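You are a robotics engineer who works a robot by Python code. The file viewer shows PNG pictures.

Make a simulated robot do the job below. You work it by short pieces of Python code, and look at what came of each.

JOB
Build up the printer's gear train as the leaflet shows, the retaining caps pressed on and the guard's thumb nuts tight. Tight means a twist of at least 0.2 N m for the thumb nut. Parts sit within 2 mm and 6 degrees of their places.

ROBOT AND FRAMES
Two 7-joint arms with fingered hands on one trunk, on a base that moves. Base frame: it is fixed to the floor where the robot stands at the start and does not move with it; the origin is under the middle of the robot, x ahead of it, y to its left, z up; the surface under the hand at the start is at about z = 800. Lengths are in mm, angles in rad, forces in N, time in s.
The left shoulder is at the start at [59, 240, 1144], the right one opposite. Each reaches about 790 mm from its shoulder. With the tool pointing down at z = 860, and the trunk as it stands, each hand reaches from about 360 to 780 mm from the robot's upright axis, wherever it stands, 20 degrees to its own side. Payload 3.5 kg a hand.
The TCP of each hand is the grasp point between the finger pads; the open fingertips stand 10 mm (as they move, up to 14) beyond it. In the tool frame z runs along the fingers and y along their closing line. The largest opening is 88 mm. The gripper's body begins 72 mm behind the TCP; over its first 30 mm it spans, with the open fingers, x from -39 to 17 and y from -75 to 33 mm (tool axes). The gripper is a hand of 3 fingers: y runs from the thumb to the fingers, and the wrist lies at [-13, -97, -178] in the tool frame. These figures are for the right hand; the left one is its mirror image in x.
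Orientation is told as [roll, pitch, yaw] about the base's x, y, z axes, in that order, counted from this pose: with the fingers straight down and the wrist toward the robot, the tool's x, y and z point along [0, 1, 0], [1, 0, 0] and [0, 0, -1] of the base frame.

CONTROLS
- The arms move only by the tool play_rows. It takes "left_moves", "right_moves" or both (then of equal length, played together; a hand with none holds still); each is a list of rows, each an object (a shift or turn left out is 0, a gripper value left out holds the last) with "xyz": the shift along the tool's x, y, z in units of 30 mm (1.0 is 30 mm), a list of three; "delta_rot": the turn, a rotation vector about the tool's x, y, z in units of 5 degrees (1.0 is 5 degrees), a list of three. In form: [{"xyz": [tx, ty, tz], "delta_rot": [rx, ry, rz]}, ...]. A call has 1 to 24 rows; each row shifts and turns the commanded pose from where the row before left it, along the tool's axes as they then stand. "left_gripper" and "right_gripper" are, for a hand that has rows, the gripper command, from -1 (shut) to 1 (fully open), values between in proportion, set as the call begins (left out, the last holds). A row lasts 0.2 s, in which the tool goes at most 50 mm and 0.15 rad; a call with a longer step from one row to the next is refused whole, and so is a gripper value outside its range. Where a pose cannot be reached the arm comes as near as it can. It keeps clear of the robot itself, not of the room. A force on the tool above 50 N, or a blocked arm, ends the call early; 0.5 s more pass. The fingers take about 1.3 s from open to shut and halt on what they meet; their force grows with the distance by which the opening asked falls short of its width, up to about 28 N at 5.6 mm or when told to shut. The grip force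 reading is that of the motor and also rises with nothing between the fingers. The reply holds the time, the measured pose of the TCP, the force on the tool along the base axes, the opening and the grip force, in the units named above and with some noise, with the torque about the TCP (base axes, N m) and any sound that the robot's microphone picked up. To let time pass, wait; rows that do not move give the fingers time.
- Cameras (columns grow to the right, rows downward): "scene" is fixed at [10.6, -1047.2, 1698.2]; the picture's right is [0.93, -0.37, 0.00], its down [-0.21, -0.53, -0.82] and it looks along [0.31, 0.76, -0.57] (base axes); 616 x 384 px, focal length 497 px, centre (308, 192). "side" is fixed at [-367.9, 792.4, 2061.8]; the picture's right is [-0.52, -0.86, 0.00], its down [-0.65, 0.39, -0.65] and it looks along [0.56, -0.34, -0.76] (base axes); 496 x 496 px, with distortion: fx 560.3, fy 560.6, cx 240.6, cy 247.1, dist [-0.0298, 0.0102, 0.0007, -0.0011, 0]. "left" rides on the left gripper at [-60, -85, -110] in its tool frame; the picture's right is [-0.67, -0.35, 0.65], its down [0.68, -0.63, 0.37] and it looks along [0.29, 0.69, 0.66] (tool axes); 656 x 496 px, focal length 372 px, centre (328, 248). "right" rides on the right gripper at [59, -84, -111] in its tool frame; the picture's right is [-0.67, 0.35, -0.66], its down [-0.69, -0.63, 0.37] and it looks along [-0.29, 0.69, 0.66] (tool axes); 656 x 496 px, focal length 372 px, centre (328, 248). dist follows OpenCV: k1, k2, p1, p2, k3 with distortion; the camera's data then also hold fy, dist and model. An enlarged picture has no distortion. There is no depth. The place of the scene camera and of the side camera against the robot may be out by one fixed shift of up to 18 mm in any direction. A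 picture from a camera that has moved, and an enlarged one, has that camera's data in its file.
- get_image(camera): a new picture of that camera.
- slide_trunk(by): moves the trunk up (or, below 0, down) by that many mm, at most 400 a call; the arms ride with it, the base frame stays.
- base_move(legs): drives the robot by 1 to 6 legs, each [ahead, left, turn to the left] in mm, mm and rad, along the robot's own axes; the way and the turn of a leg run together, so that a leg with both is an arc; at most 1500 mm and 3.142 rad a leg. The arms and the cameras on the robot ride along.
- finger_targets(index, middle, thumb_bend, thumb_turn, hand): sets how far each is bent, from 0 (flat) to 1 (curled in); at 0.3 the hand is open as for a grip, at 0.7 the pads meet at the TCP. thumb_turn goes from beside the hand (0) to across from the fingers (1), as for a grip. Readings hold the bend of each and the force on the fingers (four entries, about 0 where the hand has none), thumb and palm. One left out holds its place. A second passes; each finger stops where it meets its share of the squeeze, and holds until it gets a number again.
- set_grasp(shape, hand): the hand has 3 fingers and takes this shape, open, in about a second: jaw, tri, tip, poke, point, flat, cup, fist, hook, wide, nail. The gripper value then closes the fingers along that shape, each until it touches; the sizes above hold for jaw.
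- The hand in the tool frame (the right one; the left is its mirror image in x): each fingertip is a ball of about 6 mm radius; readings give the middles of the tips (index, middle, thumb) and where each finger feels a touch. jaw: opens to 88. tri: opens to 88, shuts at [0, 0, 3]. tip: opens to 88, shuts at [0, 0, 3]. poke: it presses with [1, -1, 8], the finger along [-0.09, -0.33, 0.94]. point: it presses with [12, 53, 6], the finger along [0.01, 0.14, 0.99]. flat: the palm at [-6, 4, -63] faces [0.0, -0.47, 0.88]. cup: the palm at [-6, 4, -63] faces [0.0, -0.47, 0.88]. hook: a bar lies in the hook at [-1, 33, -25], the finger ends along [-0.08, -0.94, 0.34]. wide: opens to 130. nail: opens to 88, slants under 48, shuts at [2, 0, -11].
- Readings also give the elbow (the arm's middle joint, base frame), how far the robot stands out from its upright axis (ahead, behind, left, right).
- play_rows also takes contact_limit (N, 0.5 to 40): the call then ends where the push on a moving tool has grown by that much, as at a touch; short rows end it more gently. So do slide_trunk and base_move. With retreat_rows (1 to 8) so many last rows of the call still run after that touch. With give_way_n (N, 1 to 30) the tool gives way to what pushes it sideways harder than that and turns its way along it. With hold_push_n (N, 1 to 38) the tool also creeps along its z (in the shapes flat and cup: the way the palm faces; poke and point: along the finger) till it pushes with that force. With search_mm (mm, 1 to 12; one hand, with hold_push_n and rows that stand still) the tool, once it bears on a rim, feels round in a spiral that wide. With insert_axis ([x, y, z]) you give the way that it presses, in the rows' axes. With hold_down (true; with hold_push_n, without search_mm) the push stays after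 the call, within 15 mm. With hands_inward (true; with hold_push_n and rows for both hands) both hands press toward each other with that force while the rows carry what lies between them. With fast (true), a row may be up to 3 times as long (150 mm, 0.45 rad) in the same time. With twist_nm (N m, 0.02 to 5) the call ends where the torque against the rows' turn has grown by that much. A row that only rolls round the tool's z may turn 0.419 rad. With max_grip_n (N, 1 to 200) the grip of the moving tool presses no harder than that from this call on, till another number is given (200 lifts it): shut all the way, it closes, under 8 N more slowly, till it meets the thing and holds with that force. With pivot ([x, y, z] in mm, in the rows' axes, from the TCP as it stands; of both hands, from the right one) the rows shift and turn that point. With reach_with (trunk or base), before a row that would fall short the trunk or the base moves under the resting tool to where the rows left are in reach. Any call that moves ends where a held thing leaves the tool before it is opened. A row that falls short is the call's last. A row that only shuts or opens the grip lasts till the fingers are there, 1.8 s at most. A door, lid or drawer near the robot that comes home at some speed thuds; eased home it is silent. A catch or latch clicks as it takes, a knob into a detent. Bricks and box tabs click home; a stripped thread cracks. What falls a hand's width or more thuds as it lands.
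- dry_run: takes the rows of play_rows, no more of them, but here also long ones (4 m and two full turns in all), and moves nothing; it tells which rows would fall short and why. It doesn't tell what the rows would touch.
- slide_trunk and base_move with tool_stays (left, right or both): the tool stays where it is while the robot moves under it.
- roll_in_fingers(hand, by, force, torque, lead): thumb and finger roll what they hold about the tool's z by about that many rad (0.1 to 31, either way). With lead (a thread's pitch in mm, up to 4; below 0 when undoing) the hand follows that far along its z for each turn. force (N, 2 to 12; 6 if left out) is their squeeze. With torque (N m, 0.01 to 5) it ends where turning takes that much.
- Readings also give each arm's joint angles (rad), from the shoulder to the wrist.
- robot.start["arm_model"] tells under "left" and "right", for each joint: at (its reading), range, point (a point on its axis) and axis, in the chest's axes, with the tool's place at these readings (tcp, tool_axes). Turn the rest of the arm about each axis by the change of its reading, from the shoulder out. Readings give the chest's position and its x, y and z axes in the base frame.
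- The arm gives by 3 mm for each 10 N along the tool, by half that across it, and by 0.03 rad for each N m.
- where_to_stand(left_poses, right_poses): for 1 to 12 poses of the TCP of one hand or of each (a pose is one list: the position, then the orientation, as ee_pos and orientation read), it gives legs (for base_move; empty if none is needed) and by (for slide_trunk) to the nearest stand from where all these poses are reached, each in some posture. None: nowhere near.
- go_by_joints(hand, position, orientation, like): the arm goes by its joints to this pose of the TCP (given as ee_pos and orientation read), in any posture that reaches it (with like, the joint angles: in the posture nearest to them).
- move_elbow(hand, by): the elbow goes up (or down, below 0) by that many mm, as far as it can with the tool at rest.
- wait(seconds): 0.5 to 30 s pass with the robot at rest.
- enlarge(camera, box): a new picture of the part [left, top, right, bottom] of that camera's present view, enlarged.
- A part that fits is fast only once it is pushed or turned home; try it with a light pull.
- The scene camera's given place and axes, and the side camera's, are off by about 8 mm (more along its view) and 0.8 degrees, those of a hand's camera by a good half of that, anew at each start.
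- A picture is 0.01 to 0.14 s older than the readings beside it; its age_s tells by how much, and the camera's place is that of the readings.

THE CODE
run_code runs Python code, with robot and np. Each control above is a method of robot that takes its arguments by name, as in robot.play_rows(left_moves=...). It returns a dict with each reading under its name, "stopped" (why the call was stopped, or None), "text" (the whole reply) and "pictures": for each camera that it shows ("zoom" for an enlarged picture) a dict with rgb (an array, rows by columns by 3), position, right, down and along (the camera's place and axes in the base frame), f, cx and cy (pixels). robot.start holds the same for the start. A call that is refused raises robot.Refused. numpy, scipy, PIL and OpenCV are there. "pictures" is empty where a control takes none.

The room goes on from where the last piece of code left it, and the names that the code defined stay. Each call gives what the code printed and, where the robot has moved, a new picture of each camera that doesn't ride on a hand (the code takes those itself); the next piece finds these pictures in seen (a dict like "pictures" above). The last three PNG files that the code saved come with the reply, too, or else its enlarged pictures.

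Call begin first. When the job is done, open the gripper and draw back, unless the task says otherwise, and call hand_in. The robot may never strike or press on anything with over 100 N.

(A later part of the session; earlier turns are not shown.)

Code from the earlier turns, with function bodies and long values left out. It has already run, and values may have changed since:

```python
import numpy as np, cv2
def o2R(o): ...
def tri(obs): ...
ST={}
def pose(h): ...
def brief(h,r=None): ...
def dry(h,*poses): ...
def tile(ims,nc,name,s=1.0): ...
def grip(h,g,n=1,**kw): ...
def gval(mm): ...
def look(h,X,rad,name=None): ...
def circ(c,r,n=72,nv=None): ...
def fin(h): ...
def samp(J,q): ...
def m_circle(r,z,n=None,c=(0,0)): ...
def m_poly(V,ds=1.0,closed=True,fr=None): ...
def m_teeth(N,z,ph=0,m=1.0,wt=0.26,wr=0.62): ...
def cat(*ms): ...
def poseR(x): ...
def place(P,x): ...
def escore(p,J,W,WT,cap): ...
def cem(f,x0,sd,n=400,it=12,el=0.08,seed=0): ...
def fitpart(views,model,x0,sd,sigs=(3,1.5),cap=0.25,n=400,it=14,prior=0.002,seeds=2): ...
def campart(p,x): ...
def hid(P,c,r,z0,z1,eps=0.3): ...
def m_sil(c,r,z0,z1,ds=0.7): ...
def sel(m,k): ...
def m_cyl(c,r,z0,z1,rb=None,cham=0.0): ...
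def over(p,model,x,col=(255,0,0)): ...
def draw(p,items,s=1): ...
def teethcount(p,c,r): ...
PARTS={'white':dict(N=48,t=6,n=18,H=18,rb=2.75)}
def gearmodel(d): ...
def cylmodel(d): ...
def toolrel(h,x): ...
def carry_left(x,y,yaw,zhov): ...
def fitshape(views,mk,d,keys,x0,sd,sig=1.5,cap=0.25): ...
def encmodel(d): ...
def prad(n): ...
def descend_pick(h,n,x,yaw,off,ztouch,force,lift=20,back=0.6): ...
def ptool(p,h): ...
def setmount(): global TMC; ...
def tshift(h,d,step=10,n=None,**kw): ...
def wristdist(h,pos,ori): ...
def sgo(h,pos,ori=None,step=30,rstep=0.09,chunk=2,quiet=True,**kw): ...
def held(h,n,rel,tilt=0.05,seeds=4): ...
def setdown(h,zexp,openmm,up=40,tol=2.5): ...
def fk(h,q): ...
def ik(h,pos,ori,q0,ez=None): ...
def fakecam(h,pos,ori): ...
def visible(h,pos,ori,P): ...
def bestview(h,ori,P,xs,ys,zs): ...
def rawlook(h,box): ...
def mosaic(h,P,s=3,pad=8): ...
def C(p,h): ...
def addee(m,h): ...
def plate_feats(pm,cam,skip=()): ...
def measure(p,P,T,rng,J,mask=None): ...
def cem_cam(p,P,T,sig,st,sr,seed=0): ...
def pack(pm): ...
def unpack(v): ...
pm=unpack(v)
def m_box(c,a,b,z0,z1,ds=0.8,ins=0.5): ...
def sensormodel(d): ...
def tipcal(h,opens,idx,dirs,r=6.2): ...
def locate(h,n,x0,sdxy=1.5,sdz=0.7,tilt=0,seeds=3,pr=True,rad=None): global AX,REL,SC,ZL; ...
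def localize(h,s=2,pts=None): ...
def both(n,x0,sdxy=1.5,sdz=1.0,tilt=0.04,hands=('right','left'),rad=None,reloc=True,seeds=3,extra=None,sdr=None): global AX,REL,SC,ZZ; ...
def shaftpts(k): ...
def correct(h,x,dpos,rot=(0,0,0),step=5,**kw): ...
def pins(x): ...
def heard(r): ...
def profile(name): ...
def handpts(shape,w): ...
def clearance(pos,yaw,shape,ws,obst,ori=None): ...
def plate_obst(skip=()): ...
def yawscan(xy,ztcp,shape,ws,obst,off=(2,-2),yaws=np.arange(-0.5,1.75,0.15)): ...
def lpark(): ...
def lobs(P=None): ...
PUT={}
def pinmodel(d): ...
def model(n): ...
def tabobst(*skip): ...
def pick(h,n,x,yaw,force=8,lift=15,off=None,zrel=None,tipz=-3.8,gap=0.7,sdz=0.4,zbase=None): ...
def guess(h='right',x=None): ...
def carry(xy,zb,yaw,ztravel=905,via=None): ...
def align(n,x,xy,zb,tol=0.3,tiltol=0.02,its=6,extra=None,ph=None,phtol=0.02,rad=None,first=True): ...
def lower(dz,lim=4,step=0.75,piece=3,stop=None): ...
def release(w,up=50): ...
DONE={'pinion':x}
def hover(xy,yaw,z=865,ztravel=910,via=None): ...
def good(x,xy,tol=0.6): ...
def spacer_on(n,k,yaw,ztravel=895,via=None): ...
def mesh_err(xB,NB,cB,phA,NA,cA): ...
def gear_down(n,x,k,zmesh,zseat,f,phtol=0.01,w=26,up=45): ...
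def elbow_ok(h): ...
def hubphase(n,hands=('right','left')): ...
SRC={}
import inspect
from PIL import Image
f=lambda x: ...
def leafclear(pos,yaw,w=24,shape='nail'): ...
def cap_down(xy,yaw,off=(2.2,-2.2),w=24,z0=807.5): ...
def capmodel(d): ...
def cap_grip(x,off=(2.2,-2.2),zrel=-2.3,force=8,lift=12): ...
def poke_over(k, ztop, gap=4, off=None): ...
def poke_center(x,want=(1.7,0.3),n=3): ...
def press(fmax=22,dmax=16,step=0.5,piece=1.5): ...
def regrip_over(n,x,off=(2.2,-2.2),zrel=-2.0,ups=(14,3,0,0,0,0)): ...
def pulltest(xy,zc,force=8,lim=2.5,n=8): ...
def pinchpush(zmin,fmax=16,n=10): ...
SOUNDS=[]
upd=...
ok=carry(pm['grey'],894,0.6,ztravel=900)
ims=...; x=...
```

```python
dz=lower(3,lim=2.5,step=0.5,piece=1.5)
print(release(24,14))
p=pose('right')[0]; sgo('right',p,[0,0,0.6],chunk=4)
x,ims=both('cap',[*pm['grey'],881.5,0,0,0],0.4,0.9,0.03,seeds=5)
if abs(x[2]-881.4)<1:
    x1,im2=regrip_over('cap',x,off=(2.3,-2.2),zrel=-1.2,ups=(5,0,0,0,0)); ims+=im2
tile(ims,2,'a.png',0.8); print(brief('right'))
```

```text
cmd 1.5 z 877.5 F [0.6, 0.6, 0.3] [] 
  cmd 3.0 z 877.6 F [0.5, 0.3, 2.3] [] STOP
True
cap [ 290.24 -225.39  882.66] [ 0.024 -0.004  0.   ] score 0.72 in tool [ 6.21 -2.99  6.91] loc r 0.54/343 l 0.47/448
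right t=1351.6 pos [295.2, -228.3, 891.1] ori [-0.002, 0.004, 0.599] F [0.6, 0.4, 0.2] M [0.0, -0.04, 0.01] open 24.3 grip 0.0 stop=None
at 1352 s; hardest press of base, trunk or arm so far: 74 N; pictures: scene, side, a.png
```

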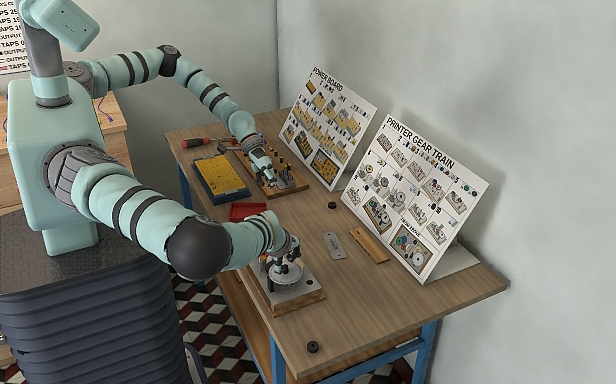

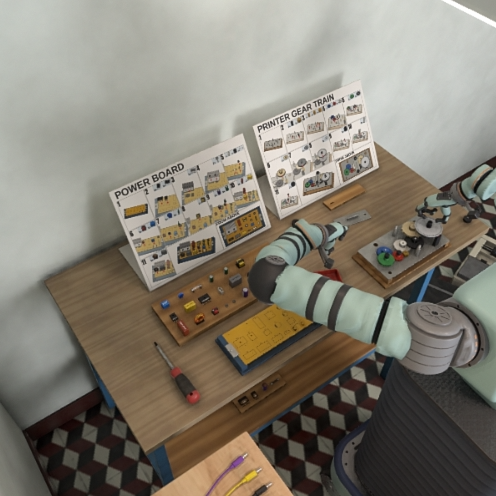

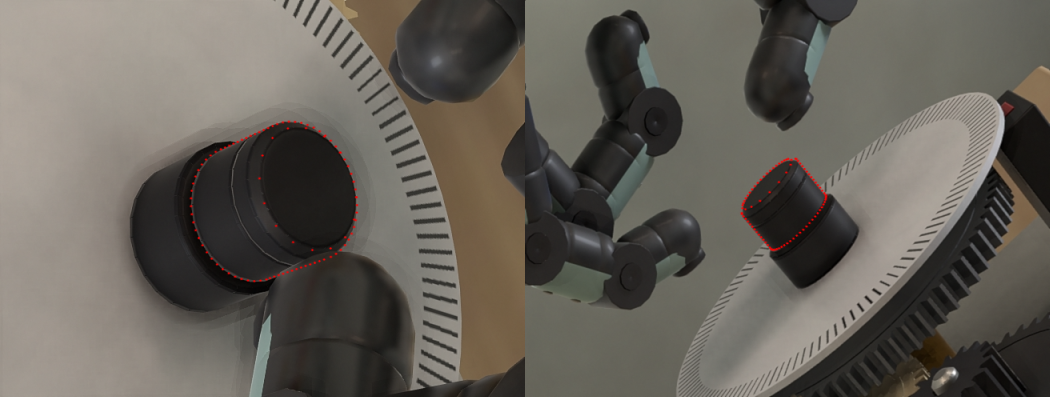

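```python
x1,ims=regrip_over('cap',x,off=(2.3,-2.2),zrel=-1.2,ups=(4,0,0,0,0))
grip('right',-1,10,max_grip_n=15); print(brief('right'),fin('right'))
x,im2=both('cap',x,0.5,0.8,0.03,seeds=4)
snap=pinchpush(ST['right_ee_pos'][2]-3.5,fmax=14); print(snap)
upd(robot.wait(seconds=1))
x,im3=both('cap',x,0.5,0.8,0.03,seeds=4); tile(im2+im3,2,'a.png',0.8); print(brief('right'),SOUNDS)
```

```text
cap [ 290.28 -225.42  882.7 ] [ 0.024 -0.004  0.   ] score 0.65 in tool [ 1.77 -2.18  2.12] loc r 0.55/355 l 0.48/448
cap [ 290.28 -225.33  882.73] [ 0.024 -0.004  0.   ] score 0.68 in tool [ 2.15 -2.09 -1.63] loc r 0.55/330 l 0.48/448
right t=1356.1 pos [291.3, -224.3, 883.3] ori [-0.002, 0.003, 0.604] F [1.7, -1.2, 2.0] M [-0.03, 0.03, 0.02] open 7.1 grip 15.0 stop=None tips [[3.2, 8.0, -9.8], [-7.1, -1.6, -49.2], [3.6, -13.2, -12.0]] f [15.2, 0.1, 0.0, 0.0, 15.6, 0.0] touch [[2.3, 5.0, -6.2], None, [0.2, -7.8, -6.1]]
cap [ 290.33 -225.25  882.69] [ 0.015 -0.101  0.   ] score 0.40 in tool [ 2.2  -2.58 -0.51] loc r 0.55/328 l 0.48/448
[291.2, -224.3, 883.3] [3.1, -1.3, 4.5] [] 7.3 [14.2, 0.0, 0.0, 0.0, 12.9, 0.0]
[291.2, -224.3, 883.2] [2.9, -1.5, 6.8] [] 7.5 [15.0, 0.0, 0.0, 0.1, 13.9, 0.1]
[291.1, -224.0, 883.0] [2.5, -1.9, 8.7] [] 7.7 [16.1, 0.0, 0.0, 0.0, 15.6, 0.0]
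[291.2, -223.9, 882.8] [1.4, -3.5, 12.6] [] 8.1 [16.6, 0.0, 0.0, 0.0, 16.8, 0.0]
[293.2, -224.0, 881.3] [1.9, -3.9, 13.5] [] 8.8 [17.1, 0.0, 0.0, 0.1, 17.9, 0.0]
   >>> heard: snap
[293.2, -223.8, 880.8] [1.9, -3.4, 16.6] ['heard: snap'] 9.3 [17.3, 0.0, 0.1, 0.0, 18.8, 0.0]
True
cap [ 290.37 -225.01  882.56] [ 0.012 -0.097  0.   ] score 0.40 in tool [ 1.64 -2.71 -1.82] loc r 0.55/327 l 0.48/448
right t=1361.9 pos [293.2, -223.8, 880.8] ori [-0.004, 0.001, 0.601] F [2.2, -3.6, 14.9] M [0.04, 0.05, -0.01] open 9.3 grip 15.2 stop=None [(1360.9, 'heard: snap')]
at 1362 s; hardest press of base, trunk or arm so far: 74 N; pictures: scene, side, a.png
```

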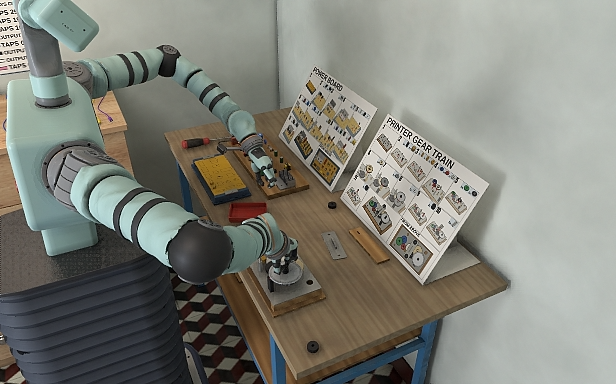

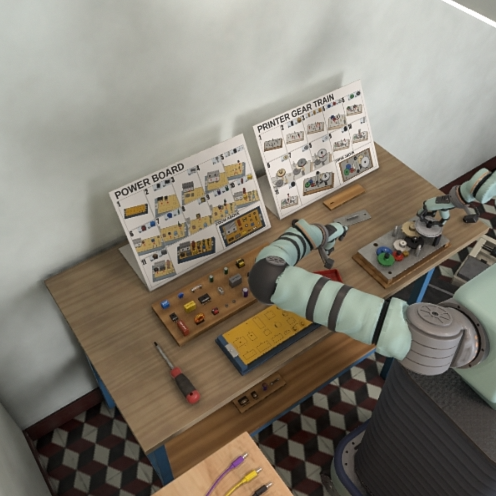

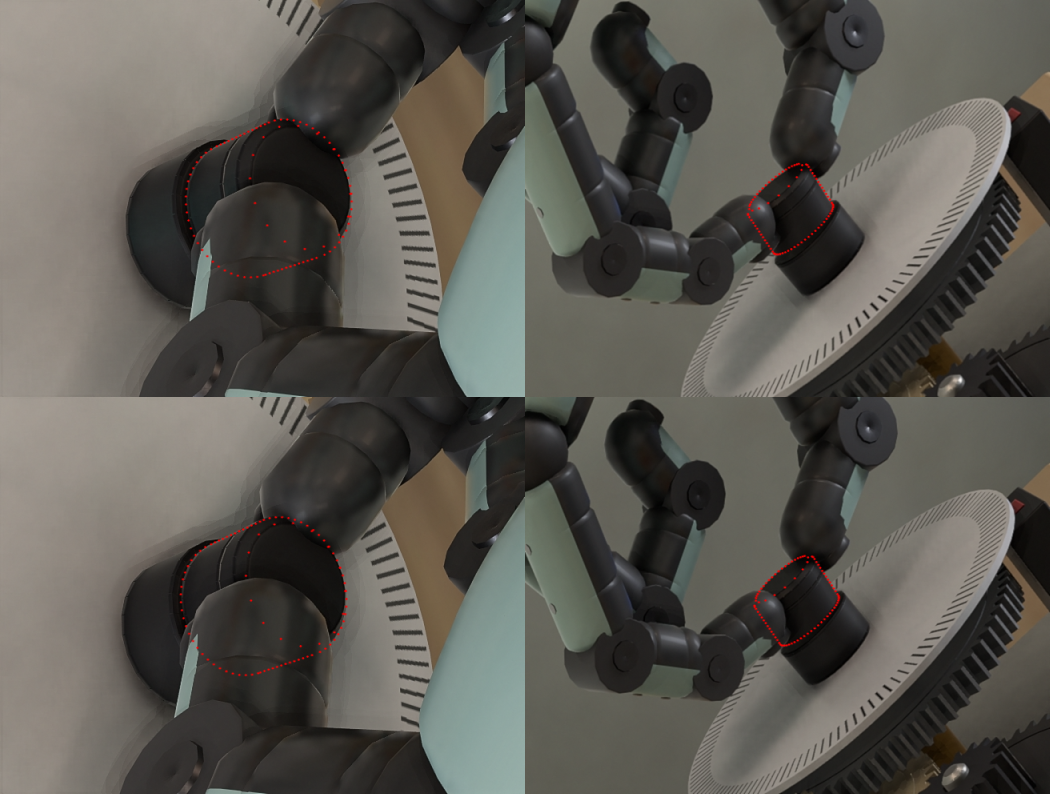

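```python
for i in range(12):
    r=tshift('right',[0,0,1.0],step=0.5); print(ST['right_ee_pos'],ST['right_wrist_force'])
    if ST['right_wrist_force'][2]<-2.2 or ST['right_ee_pos'][2]>884.5: break
x,im=both('cap',x,0.5,0.8,0.03,seeds=4)
print(release(24,30))
x,ims=both('cap',[*pm['grey'],882.3,0,0,0],0.4,0.7,0.05,seeds=6,rad=12); DONE['capE']=x
tile(ims,2,'a.png',1)
```

```text
[293.8, -224.5, 881.2] [0.7, -4.9, 13.4]
[293.7, -224.6, 881.1] [1.1, -3.5, 11.3]
[293.4, -224.6, 881.5] [3.5, -2.5, 9.8]
[291.5, -224.9, 880.9] [3.5, -2.9, 7.1]
[291.5, -224.6, 881.4] [3.0, -1.2, 6.0]
[291.8, -225.9, 881.8] [2.6, -0.9, 3.3]
[291.8, -226.0, 882.0] [3.4, -0.7, 1.4]
[291.9, -226.0, 882.3] [3.0, 1.2, -0.8]
[293.2, -224.5, 884.1] [2.6, 0.9, -2.5]
cap [ 290.1  -225.15  882.97] [ 0.024 -0.035  0.   ] score 0.36 in tool [ 2.22 -2.91  0.09] loc r 0.52/351 l 0.48/448
True
cap [ 290.3  -225.19  882.8 ] [0.002 0.001 0.   ] score 0.79 in tool [ 1.78 -2.47 30.  ] loc r 0.56/371 l 0.47/448
at 1371 s; hardest press of base, trunk or arm so far: 74 N; pictures: scene, side, a.png
```

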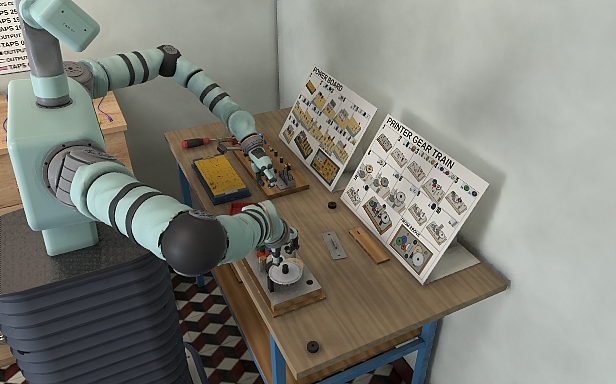

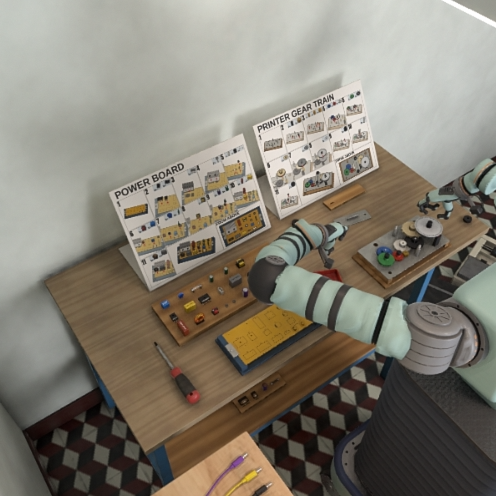

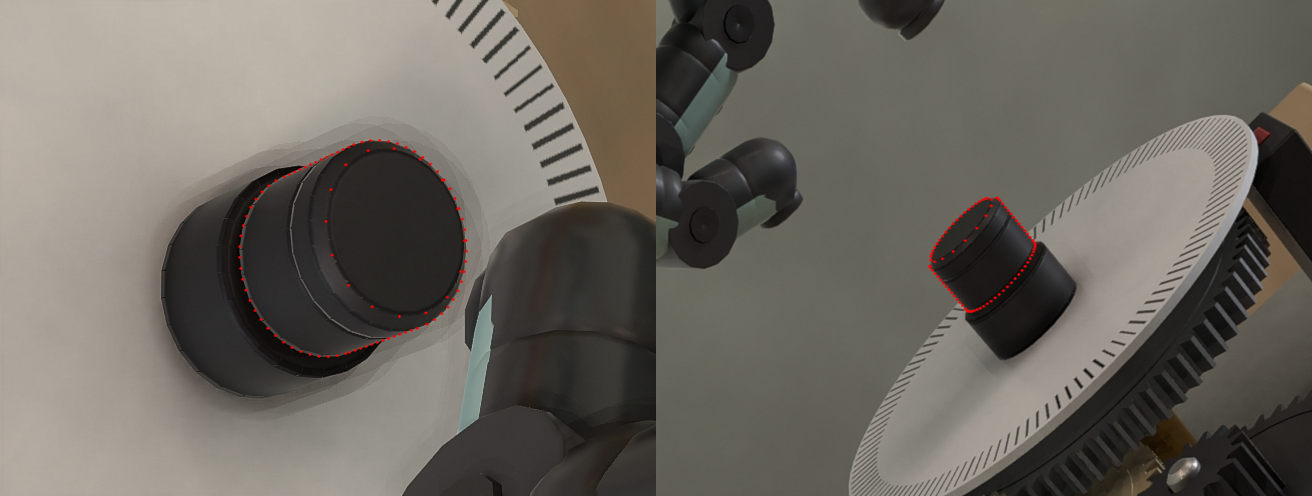

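```python
PUT['capE']=(*pm['grey'][:2],7,892.7)
ok=hover(np.array(pm['red'][:2])-o2R([0,0,.05])[:2,:2]@[2.2,-2.2],0.05,z=872,ztravel=912); print(ok,ST['right_joint angles'])
x,ims=both('cap',[*pm['red'],845.4,0,0,0],0.4,0.6,0.02,seeds=4)
xg,_=both('cap',[*pm['green'],854.5,0,0,0],0.4,0.6,0.02,seeds=4,reloc=False)
x,ims=both('cap',x,0.4,0.6,0.02,seeds=4)
x1,im2=regrip_over('cap',x,off=(2.2,-3.2),zrel=-3.0,ups=(12,3,0,0,0,0))
grip('right',-1,8,max_grip_n=10); upd(robot.wait(seconds=0.8)); print(brief('right'),fin('right'))
x,im2=both('cap',x,0.5,0.6,0.03,seeds=4); tile(ims+im2,2,'a.png',0.8)
```

```text
True [1.093, 1.004, -1.482, 2.251, 0.897, -1.632, 2.203]
cap [ 271.38 -101.5   845.32] [0.012 0.011 0.   ] score 0.81 in tool [ 4.1  -2.9  25.46] loc r 0.66/279 l 0.43/448
cap [275.2  -59.06 854.65] [0.002 0.007 0.   ] score 0.73 in tool [46.29  3.04 16.09] loc r 0.67/279
cap [ 271.39 -101.48  845.32] [0.014 0.012 0.   ] score 0.81 in tool [ 4.12 -2.9  25.45] loc r 0.67/279 l 0.43/448
cap [ 271.33 -101.49  845.26] [0.014 0.012 0.   ] score 0.67 in tool [ 2.05 -4.09  8.84] loc r 0.65/297 l 0.45/448
cap [ 271.32 -101.5   845.37] [0.014 0.012 0.   ] score 0.70 in tool [ 0.97 -2.48  0.07] loc r 0.60/303 l 0.44/448
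cap [ 271.36 -101.48  845.42] [0.014 0.012 0.   ] score 0.71 in tool [ 2.66 -3.31 -2.71] loc r 0.62/303 l 0.43/448
right t=1382.6 pos [272.6, -102.4, 842.8] ori [-0.001, -0.004, 0.049] F [1.4, 0.0, 0.8] M [0.0, 0.01, -0.02] open 9.0 grip 10.3 stop=None tips [[2.7, 8.8, -10.8], [-6.3, -1.9, -48.7], [1.7, -13.3, -11.5]] f [8.8, 0.0, 0.1, 0.0, 7.5, 0.0] touch [[1.4, 5.4, -8.3], None, [1.7, -9.0, -11.3]]
cap [ 271.43 -101.5   845.36] [0.02  0.012 0.   ] score 0.48 in tool [ 2.64 -3.54 -2.33] loc r 0.61/304 l 0.44/448
at 1383 s; hardest press of base, trunk or arm so far: 74 N; pictures: scene, side, a.png
```

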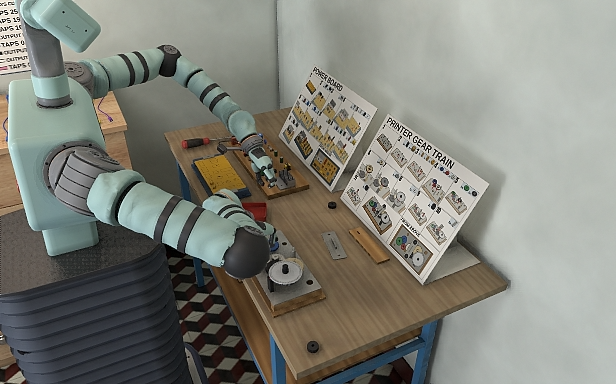

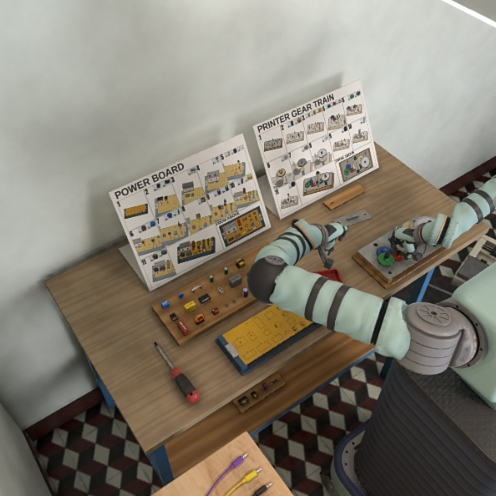

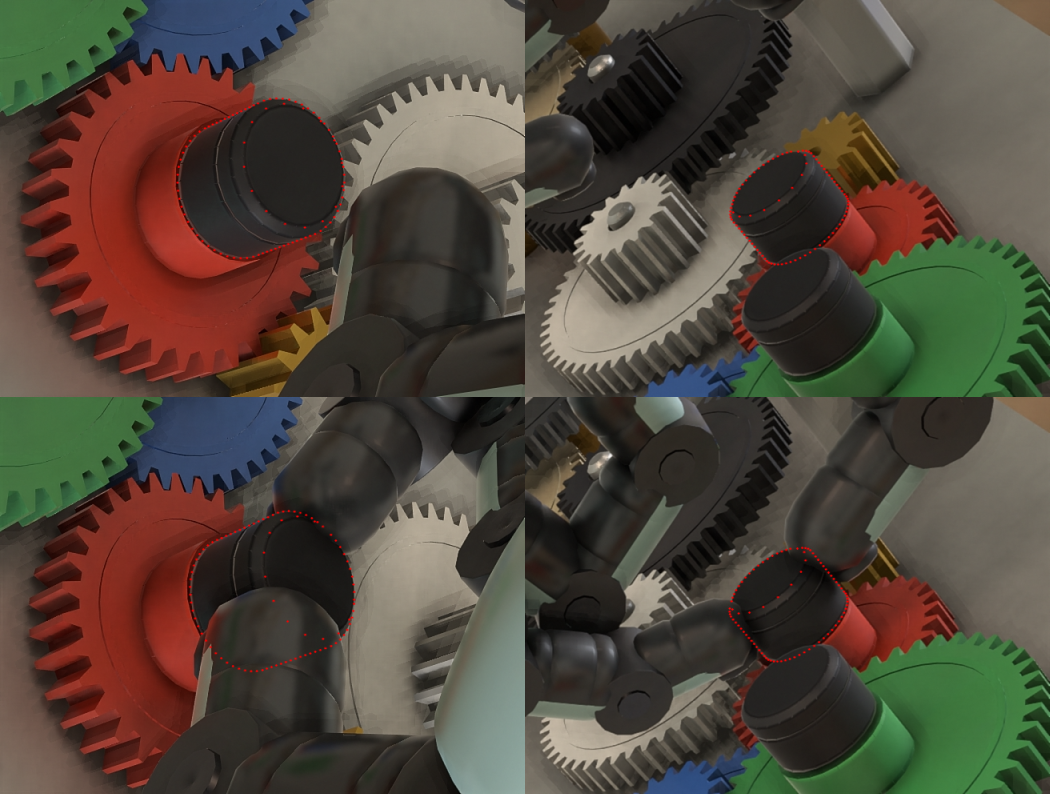

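```python
for d in ([0,0,0.5],[0.6,-0.4,0],[0.6,-0.4,0],[0.6,-0.4,0],[0.6,-0.4,0],[0.6,-0.4,0]):
    r=tshift('right',d,step=0.35); upd(robot.wait(seconds=0.8)); print(ST['right_ee_pos'],ST['right_wrist_force'],ST['right_opening'],ST['right_finger forces'])
    x,im2=both('cap',x,0.5,0.6,0.03,seeds=3)
    if np.hypot(*ST['right_wrist_force'][:2])>3: break
tile(im2,2,'a.png',0.9)
```

```text
[272.6, -102.4, 842.8] [1.7, 0.4, 1.1] 9.0 [8.9, 0.1, 0.0, 0.0, 7.7, 0.0]
cap [ 271.44 -101.52  845.29] [0.017 0.004 0.   ] score 0.47 in tool [ 2.68 -3.59 -2.48] loc r 0.60/304 l 0.44/448
[274.1, -102.7, 843.9] [-0.6, 2.2, 1.5] 8.9 [8.4, 0.0, 0.0, 0.0, 9.8, 0.1]
cap [ 271.46 -101.53  845.37] [0.014 0.007 0.   ] score 0.49 in tool [ 3.16 -3.73 -2.34] loc r 0.61/304 l 0.43/448
[274.3, -103.0, 843.8] [0.0, 0.3, 1.6] 8.6 [5.1, 0.0, 0.0, 0.0, 5.2, 0.0]
cap [ 271.47 -101.46  845.28] [0.03  0.012 0.   ] score 0.50 in tool [ 3.55 -3.98 -2.46] loc r 0.61/303 l 0.43/448
[275.7, -103.8, 843.9] [-1.2, 0.7, 2.0] 8.6 [4.0, 0.0, 0.0, 0.0, 5.0, 0.0]
cap [ 271.46 -101.52  845.24] [0.028 0.021 0.   ] score 0.51 in tool [ 3.99 -4.23 -2.44] loc r 0.61/304 l 0.42/448
[275.7, -103.1, 844.5] [-2.3, -0.4, 1.3] 8.2 [7.0, 0.0, 0.0, 0.1, 9.9, 0.0]
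cap [ 271.47 -101.49  845.32] [0.022 0.015 0.   ] score 0.48 in tool [ 4.33 -4.55 -1.57] loc r 0.60/304 l 0.43/448
[275.9, -103.0, 844.5] [-5.0, -2.2, 2.1] 8.1 [6.8, 0.0, 0.0, 0.1, 12.2, 0.0]
cap [ 271.45 -101.52  845.32] [0.021 0.014 0.   ] score 0.48 in tool [ 4.2  -4.7  -1.52] loc r 0.60/303 l 0.43/448
at 1392 s; hardest press of base, trunk or arm so far: 74 N; pictures: scene, side, a.png
```

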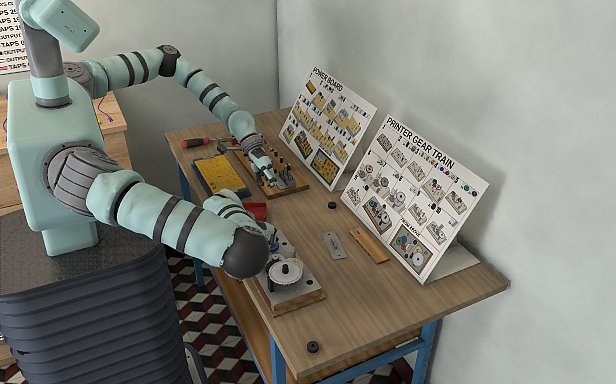

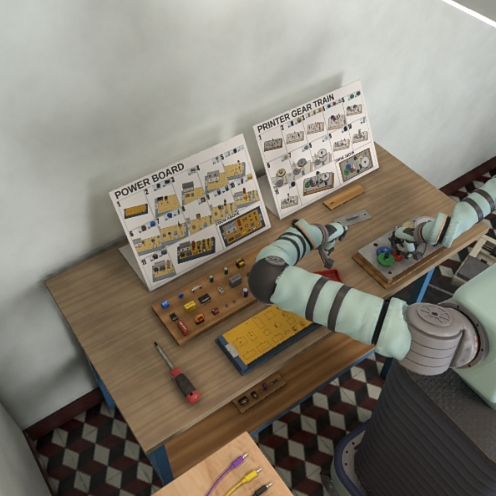

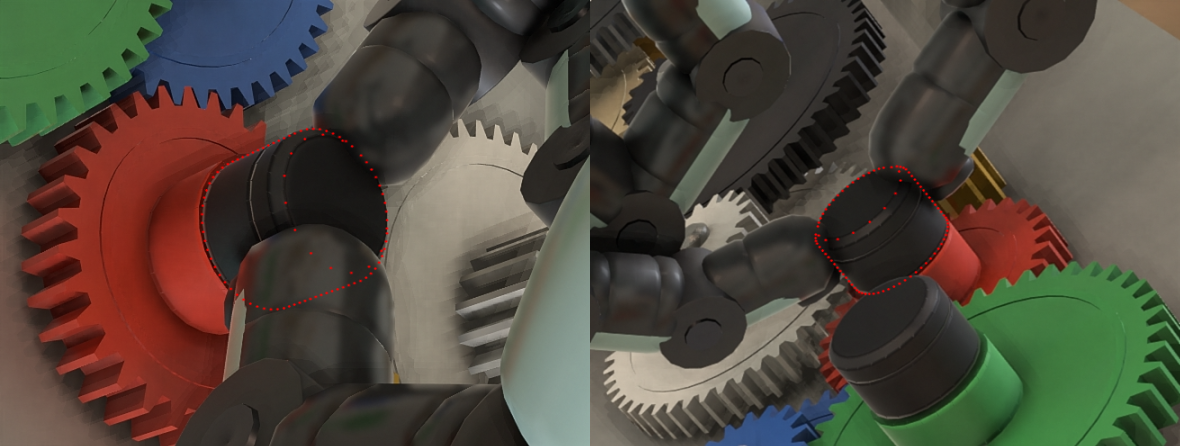

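```python
tshift('right',[-1.8,0.8,0],step=0.6)
print(release(24,55))
GV=[]; PV=[]
print(sgo('right',[330,-110,905],[0,0,0.2],chunk=4), sgo('right',[440,-125,870],[0,0,0.1],chunk=4))
GV.append(mosaic('right',np.array([[455,-40,800],[500,-40,800],[455,-170,800],[500,-170,800]]),s=2))
print(sgo('right',[470,-150,870],[0,0,0.9],chunk=4))
GV.append(mosaic('right',np.array([[455,-40,800],[500,-40,800],[455,-170,800],[500,-170,800]]),s=2))
for i,g in enumerate(GV): Image.fromarray(np.asarray(g['rgb']).astype('uint8')).save('g%d.png'%i); print(g['rgb'].shape)
```

```text
True
True True
True
(448, 426, 3)
(484, 200, 3)
at 1404 s; hardest press of base, trunk or arm so far: 74 N; pictures: scene, side, g0.png, g1.png
```

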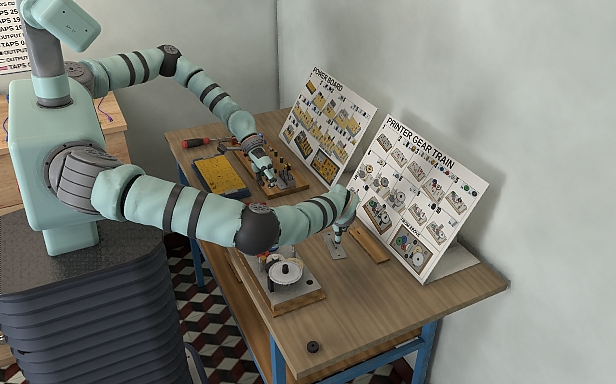

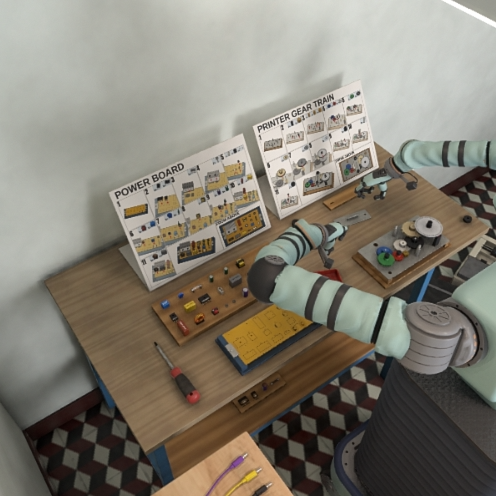

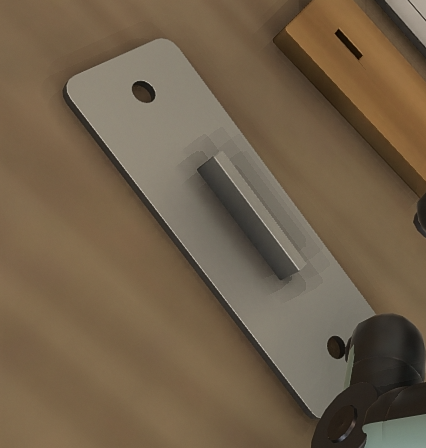

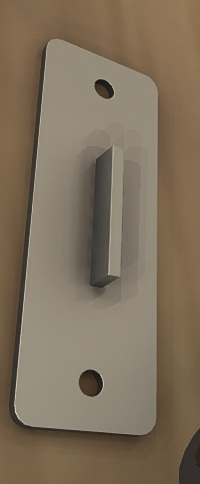

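```python
g0,g1=GV
pts={'holeA':((143,91),(105,89)),'holeB':((336,347),(91,382)),'ribA1':((214,157),(112,146)),'ribA2':((223,151),(123,149)),'ribB1':((298,271),(107,274)),'ribB2':((307,264),(120,277)),'ribBbase':((282,280),(90,285)),'ribAbase':((197,169),(97,158))}
T={}
for k,(a,b) in pts.items():
    X,res=tri([(g0,*a),(g1,*b)]); T[k]=X; print(k,X.round(1),res)
print(np.linalg.norm(T['holeA']-T['holeB']), np.linalg.norm(np.array(pm['postF'][:2])-pm['postB'][:2]))
print(SRC['m_poly'][1]); print(SRC['m_circle'][1]); print(SRC['hid'][1]); print(SRC['fitpart'][1]); print(SRC['campart'][1]); print(SRC['poseR'][1])
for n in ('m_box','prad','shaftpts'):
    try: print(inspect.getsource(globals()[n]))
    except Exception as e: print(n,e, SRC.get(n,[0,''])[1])
```

```text
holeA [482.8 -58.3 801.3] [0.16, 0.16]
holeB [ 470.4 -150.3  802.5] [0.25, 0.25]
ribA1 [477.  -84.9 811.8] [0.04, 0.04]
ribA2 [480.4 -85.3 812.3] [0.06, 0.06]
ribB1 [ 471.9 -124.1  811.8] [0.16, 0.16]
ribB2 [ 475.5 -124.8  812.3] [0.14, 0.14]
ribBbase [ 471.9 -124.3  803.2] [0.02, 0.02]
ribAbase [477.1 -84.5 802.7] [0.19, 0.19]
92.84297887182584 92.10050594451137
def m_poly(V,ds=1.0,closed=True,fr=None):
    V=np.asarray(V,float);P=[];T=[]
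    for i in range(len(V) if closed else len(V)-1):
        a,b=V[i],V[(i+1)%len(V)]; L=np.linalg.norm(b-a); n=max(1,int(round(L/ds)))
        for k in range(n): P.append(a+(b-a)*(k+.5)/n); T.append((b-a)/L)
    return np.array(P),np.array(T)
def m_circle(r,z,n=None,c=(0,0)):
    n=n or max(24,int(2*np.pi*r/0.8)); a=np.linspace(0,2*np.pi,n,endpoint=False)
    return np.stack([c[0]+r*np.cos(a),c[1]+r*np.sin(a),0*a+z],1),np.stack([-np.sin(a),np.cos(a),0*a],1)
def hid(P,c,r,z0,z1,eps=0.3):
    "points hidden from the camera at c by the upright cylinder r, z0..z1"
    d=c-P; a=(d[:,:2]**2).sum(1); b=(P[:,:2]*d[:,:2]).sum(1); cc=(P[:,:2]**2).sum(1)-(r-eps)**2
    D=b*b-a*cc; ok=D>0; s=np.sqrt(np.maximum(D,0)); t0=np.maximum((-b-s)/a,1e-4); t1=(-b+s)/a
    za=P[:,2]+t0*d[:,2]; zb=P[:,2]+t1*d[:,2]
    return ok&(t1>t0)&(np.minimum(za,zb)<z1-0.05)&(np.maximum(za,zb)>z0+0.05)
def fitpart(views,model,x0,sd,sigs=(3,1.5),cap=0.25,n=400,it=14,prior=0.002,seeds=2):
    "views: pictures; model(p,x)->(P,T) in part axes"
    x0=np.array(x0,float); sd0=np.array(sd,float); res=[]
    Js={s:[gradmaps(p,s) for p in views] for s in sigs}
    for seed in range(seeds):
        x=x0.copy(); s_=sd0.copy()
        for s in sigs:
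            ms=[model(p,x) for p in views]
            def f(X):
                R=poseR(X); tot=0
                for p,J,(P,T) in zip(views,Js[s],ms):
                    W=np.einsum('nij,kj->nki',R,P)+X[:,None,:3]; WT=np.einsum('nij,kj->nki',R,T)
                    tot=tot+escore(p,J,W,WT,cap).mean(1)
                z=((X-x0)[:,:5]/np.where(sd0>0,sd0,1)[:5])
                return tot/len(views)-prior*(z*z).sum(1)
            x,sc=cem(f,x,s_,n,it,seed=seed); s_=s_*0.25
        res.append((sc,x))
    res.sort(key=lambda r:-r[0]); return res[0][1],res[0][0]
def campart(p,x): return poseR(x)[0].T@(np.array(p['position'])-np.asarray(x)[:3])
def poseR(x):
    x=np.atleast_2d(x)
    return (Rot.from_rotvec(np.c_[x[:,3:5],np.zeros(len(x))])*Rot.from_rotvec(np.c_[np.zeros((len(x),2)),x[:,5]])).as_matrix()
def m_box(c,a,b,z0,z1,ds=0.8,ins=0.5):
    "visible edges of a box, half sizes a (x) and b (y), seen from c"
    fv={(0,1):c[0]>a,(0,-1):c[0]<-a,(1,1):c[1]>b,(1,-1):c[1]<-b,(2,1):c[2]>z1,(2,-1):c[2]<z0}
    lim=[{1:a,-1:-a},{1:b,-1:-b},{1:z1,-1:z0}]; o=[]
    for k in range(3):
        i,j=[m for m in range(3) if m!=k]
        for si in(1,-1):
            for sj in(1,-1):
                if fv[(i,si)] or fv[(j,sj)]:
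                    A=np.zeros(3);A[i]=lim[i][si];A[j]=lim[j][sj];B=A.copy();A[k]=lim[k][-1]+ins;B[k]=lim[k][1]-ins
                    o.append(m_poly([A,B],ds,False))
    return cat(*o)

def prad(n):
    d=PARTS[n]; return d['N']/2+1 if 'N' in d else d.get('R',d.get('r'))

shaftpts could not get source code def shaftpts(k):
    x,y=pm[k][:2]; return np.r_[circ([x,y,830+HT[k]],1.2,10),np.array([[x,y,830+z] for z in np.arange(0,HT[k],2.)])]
at 1404 s; hardest press of base, trunk or arm so far: 74 N; pictures: none, as the robot has not moved
```

```python
open('h14.py','w').write('''
def guardmodel(d):
    def f(p,x):
        c=campart(p,x); a,b,rc,t=d['a'],d['b'],d['rc'],d['t']
        V=[]
        for sx,sy,a0 in ((1,1,0),(-1,1,np.pi/2),(-1,-1,np.pi),(1,-1,1.5*np.pi)):
            for u in np.linspace(0,np.pi/2,4): V.append([sx*(a-rc)+rc*np.cos(a0+u),sy*(b-rc)+rc*np.sin(a0+u),t])
        top=m_poly(V,1.6); N=np.c_[top[1][:,1],-top[1][:,0]]
        bot=sel((top[0]-[0,0,t],top[1]),((c[:2]-top[0][:,:2])*N).sum(1)>0)
        hs=[m_circle(d['rb'],t,40,(s*d['hx'],0)) for s in (1,-1)]
        return cat(top,bot,*hs,m_box(c,d['ra'],d['rw'],t,d['H'],ds=1.6))
    return f
''')
exec(open('h14.py').read())
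an=np.arctan2(*(T['holeA']-T['holeB'])[[1,0]]); cc=(T['holeA']+T['holeB'])/2; print(an,cc)
gd=dict(a=60,b=20,rc=5,t=2,rb=3.5,hx=46.05,ra=20,rw=2,H=12)
ims=[]
for g in GV:
    x=np.array([cc[0],cc[1],800,0,0,an]); d=dict(gd)
    for sig in (4,2,1.2):
        x,d,s=fitshape([g],guardmodel,d,['a','b','rc','t','rb','ra','rw','H'],x,[.6,.6,0.6,0,0,0.005] if sig>3 else [.3,.3,.3,0,0,0.002],sig=sig)
    print(x.round(3),d,s); ims.append(over(g,guardmodel(d),x))
for i,a in enumerate(ims): Image.fromarray(np.asarray(a).astype('uint8')).resize((a.shape[1]*2,a.shape[0]*2)).save('g%d.png'%i)
```

```text
1.4367154392098769 [ 476.64439197 -104.31505729  801.88278345]
[ 475.531 -104.178  802.787    0.       0.       1.442] {'a': 57.77, 'b': 20.11, 'rc': 4.52, 't': 0.24, 'rb': 3.37, 'hx': 46.05, 'ra': 19.92, 'rw': 1.98, 'H': 10.02} 0.8366902912687451
[ 476.319 -104.666  802.11     0.       0.       1.448] {'a': 58.04, 'b': 20.0, 'rc': 4.4, 't': 0.22, 'rb': 3.44, 'hx': 46.05, 'ra': 19.95, 'rw': 1.84, 'H': 9.83} 0.904721000721371
at 1404 s; hardest press of base, trunk or arm so far: 74 N; pictures: g0.png, g1.png
```

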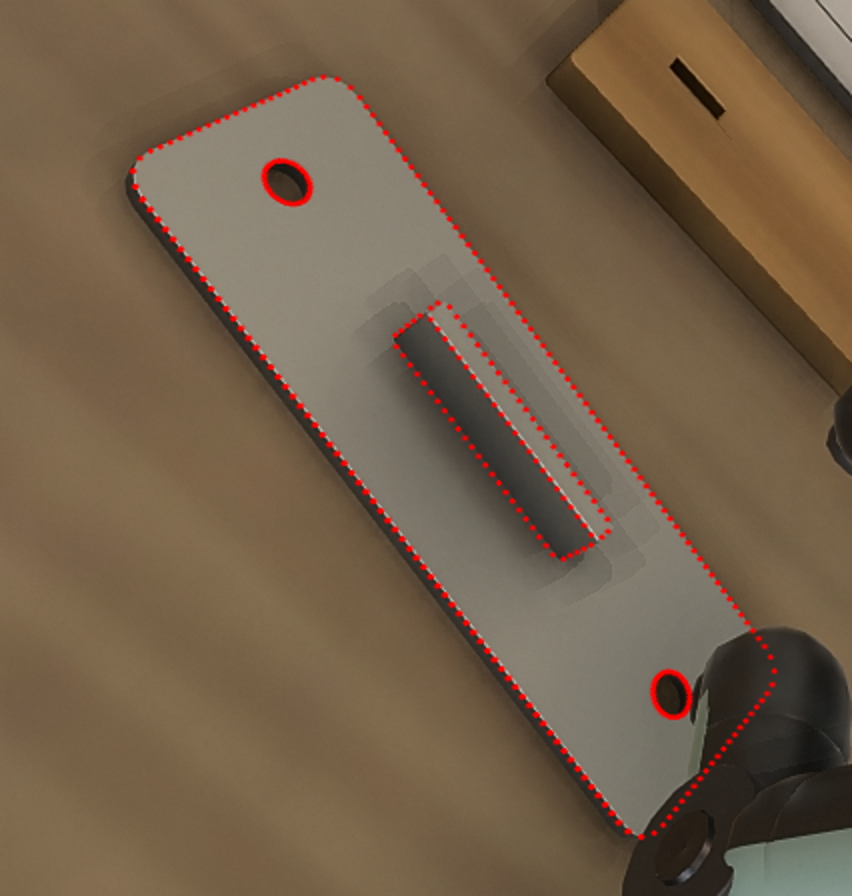

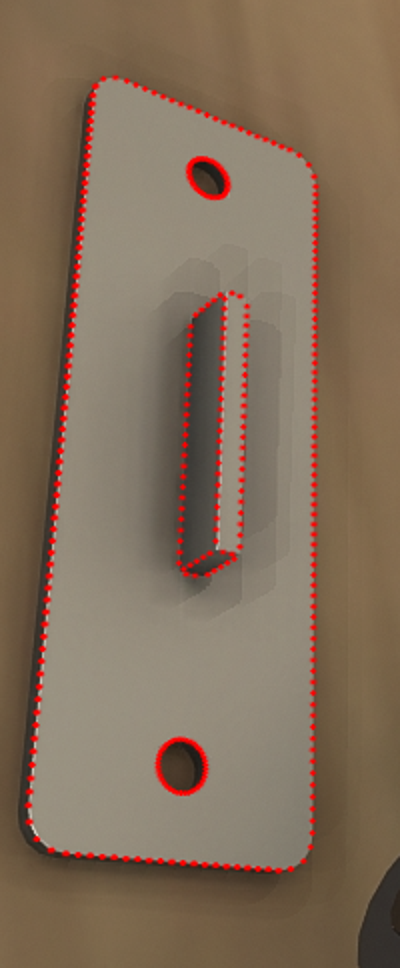

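```python
PARTS['guard']=dict(a=58,b=20,rc=4.5,t=2.5,rb=3.42,hx=46.05,ra=20,rw=1.95,H=12.3,r=58,guard=1,mk=guardmodel)
def gloc(x,sdxy=1.5,sdz=0.7,tilt=0.0,sdr=0.02,seeds=3,pr=True):
    global REL,AX,GY,SC
    z=look('right',x[:3]+[0,0,4],64)
    x,s=fitpart([z],model('guard'),x,[sdxy,sdxy,sdz,tilt,tilt,sdr],seeds=seeds,sigs=(4,2,1.2),it=10)
    p,R=ptool(z,'right'); REL=R.T@(x[:3]-p); AX=R.T@poseR(x)[0][:,2]; GY=R.T@poseR(x)[0][:,0]; SC=s
    if pr: print('guard',x[:3].round(2),x[3:].round(3),'score %.2f'%s,'in tool',REL.round(2),AX[:2].round(3),GY.round(3))
    return x,over(z,model('guard'),x)
GC=(np.array(pm['postF'][:2])+pm['postB'][:2])/2; GA=np.arctan2(pm['postB'][1]-pm['postF'][1],pm['postB'][0]-pm['postF'][0]); print(GC,GA)
print(dry('right',([476,-104,860],[0,0,-0.126]),([476,-104,811],[0,0,-0.126]),([476,-104,905],[0,0,0.3]),([400,-140,905],[0,0,1.2]),([*GC,905],[0,0,1.645]),([*GC,872],[0,0,1.645])).split('\n')[0])
print(sgo('right',[476,-104,865],[0,0,-0.126],chunk=4))
upd(robot.set_grasp(shape='jaw',hand='right')); grip('right',gval(22),8); print(fin('right'),brief('right'))
x,a=gloc(np.array([476,-104.4,800,0,0,1.445])); tile([a],1,'a.png',1)
```

```text
[ 295.42447249 -150.67857855] 0.07434888205254833
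every row is in reach
True
tips [[5.7, 17.5, 3.3], [-8.8, 17.2, 3.5], [0.1, -17.2, 2.7]] f [0.1, 0.0, 0.0, 0.0, 0.1, 0.0] touch None right t=1411.6 pos [474.8, -102.8, 864.6] ori [-0.005, 0.0, -0.124] F [0.4, -0.2, 0.0] M [0.01, 0.01, 0.03] open 21.8 grip 0.0 stop=None
guard [ 475.25 -104.06  800.53] [0.    0.    1.451] score 0.75 in tool [ 0.05  0.33 63.98] [-0.003 -0.001] [ 1.    -0.007 -0.003]
at 1412 s; hardest press of base, trunk or arm so far: 74 N; pictures: scene, side, a.png
```

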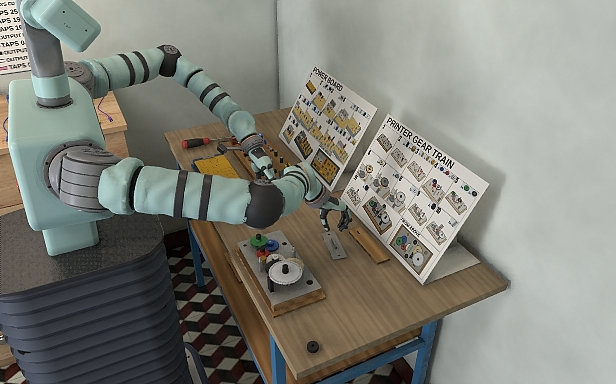

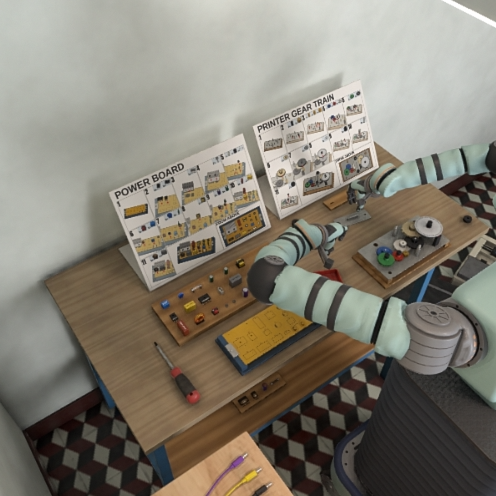

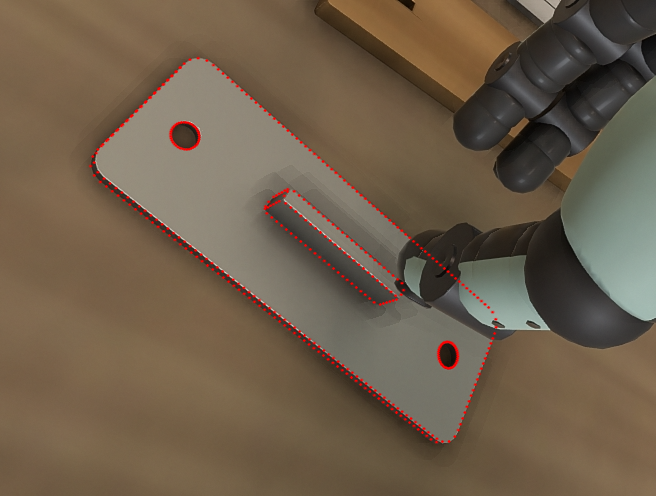

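```python
for up in (14,3,0,0):
    e=REL-[-0.5,-0.5,13.8+up]
    if up==0 and np.abs(e).max()<0.7: break
    r=tshift('right',pose('right')[1]@e,step=4,contact_limit=3)
    if r['stopped']: print('touch',brief('right'),fin('right')); tshift('right',[0,0,1.2],step=1)
    x,a=gloc(x,1,0.6,0,0.01,seeds=2)
grip('right',-1,8,max_grip_n=14); print(brief('right'),fin('right'))
z0=pose('right')[0]; tshift('right',[0,0,15],step=4); x[:3]+=pose('right')[0]-z0
x,a2=gloc(x,1.2,0.8,0.03,0.03,seeds=4); print(brief('right'),fin('right'))
upd(robot.wait(seconds=2)); x,a2=gloc(x,0.6,0.5,0.02,0.01,seeds=2)
tile([a,a2],2,'a.png',0.9)
```

```text
guard [ 476.03 -103.44  801.13] [0.    0.    1.448] score 0.64 in tool [-0.52 -0.23 26.93] [-0.003  0.   ] [ 1.    -0.003 -0.003]
guard [ 475.46 -103.55  800.26] [0.    0.    1.448] score 0.64 in tool [-0.72 -1.38 17.49] [-0.005 -0.001] [ 1.    -0.001 -0.005]
guard [ 475.69 -103.39  800.99] [0.    0.    1.446] score 0.58 in tool [-0.39 -0.54 13.68] [-0.003  0.001] [ 1.    -0.001 -0.003]
right t=1418.7 pos [475.2, -103.4, 815.2] ori [-0.005, 0.0, -0.124] F [-0.1, 0.3, -0.2] M [-0.01, -0.02, 0.0] open 0.0 grip 14.2 stop=None tips [[5.8, 5.0, 2.8], [-9.9, 5.0, 3.2], [0.8, -6.5, 2.3]] f [7.9, 5.5, 0.0, 0.0, 13.3, 0.0] touch [[6.7, 1.3, 2.2], [-9.1, -0.2, 3.1], [1.0, -2.9, 2.2]]
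guard [ 474.39 -103.43  815.61] [0.019 0.013 1.463] score 0.62 in tool [ 0.08 -1.88 13.76] [-0.022  0.017] [ 1.    -0.018 -0.023]
right t=1420.0 pos [476.0, -102.6, 828.0] ori [-0.006, 0.001, -0.124] F [-0.2, -0.9, -0.8] M [0.0, 0.02, -0.02] open 0.1 grip 13.8 stop=None tips [[7.6, 4.4, 3.8], [-9.9, 5.0, 3.2], [1.3, -6.8, 1.5]] f [9.0, 5.3, 0.0, 0.1, 14.3, 0.0] touch [[7.5, 0.7, 3.2], [-9.5, 1.1, 2.7], [1.6, -3.1, 2.7]]
guard [ 474.38 -102.58  815.97] [0.025 0.008 1.457] score 0.65 in tool [ 0.46 -2.26 13.29] [-0.029  0.013] [ 1.    -0.012 -0.029]
at 1422 s; hardest press of base, trunk or arm so far: 74 N; pictures: scene, side, a.png
```

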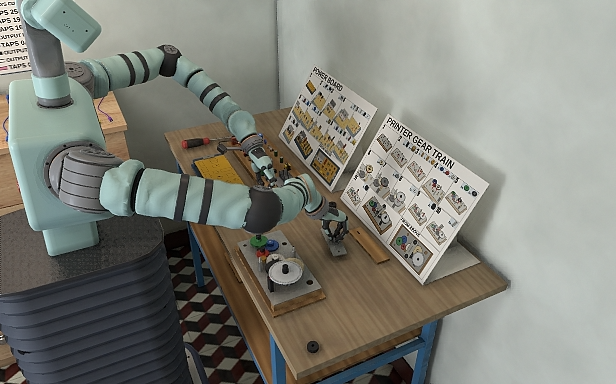

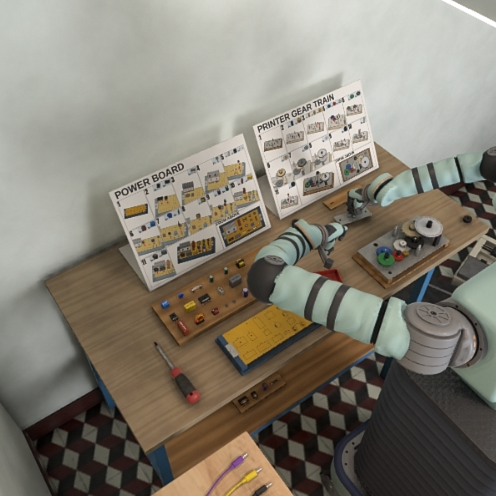

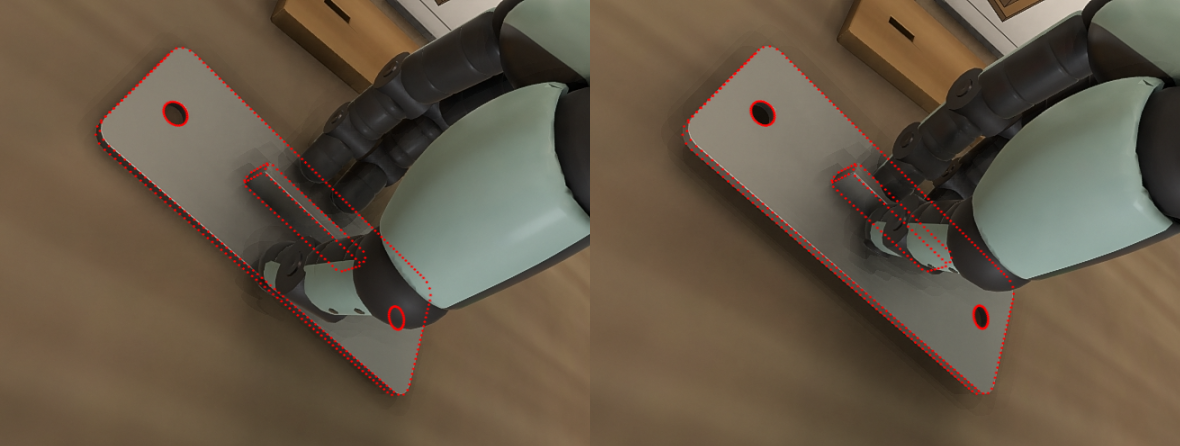

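```python
ok=sgo('right',[470,-108,855],None,chunk=5,step=12) and sgo('right',[440,-135,860],[0,0,0.75],chunk=4,step=20,rstep=0.08) and sgo('right',[425,-142,875],[0,0,1.645],chunk=4,step=20,rstep=0.08)
print(ok,brief('right'),fin('right'),ST['right_joint angles'])
if ok:
    ok=carry(GC,880,1.645,ztravel=902); print(ok,brief('right'),ST['right_joint angles'])
if ok:
    x=guess(); x[5]=GA+np.pi
    def postpts(): return np.r_[circ([*pm['postF'][:2],872.5],2.5,12),circ([*pm['postB'][:2],872.5],2.5,12)]
    x,ims=both('guard',x,1.5,1,0.02,extra=postpts(),seeds=5,rad=62); tile(ims,2,'a.png',1)
```

```text
True right t=1430.2 pos [425.1, -142.5, 873.2] ori [-0.003, 0.002, 1.644] F [0.6, 0.3, -1.5] M [0.0, 0.0, -0.03] open 0.0 grip 14.0 stop=None tips [[4.6, 5.6, 2.8], [-8.1, 5.9, 3.7], [1.0, -5.6, 1.6]] f [8.4, 5.2, 0.0, 0.0, 13.4, 0.1] touch [[5.4, 2.3, 3.4], [-8.3, 2.3, 3.6], [0.5, -2.7, 3.1]] [1.169, 0.845, -1.236, 1.075, 2.459, -1.274, -1.023]
tips [[4.6, 5.6, 2.8], [-7.9, 5.0, 4.1], [1.0, -5.6, 1.6]] f [8.5, 5.2, 0.1, 0.0, 13.4, 0.0] touch [[4.5, 2.4, 3.1], [-8.4, 1.6, 2.6], [0.9, -2.4, 2.8]]
True right t=1434.0 pos [297.1, -149.3, 892.3] ori [0.008, -0.001, 1.65] F [0.6, -0.6, -0.3] M [-0.01, 0.0, -0.04] open 0.0 grip 13.8 stop=None [1.075, 1.216, -1.293, 1.805, 2.238, -0.965, -0.801]
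guard [ 296.37 -151.16  878.7 ] [-0.116  0.073  3.23 ] score 0.36 in tool [ 0.71 -1.54 15.32] loc r 0.56/179 l 0.45/448
at 1434 s; hardest press of base, trunk or arm so far: 74 N; pictures: scene, side, a.png
```

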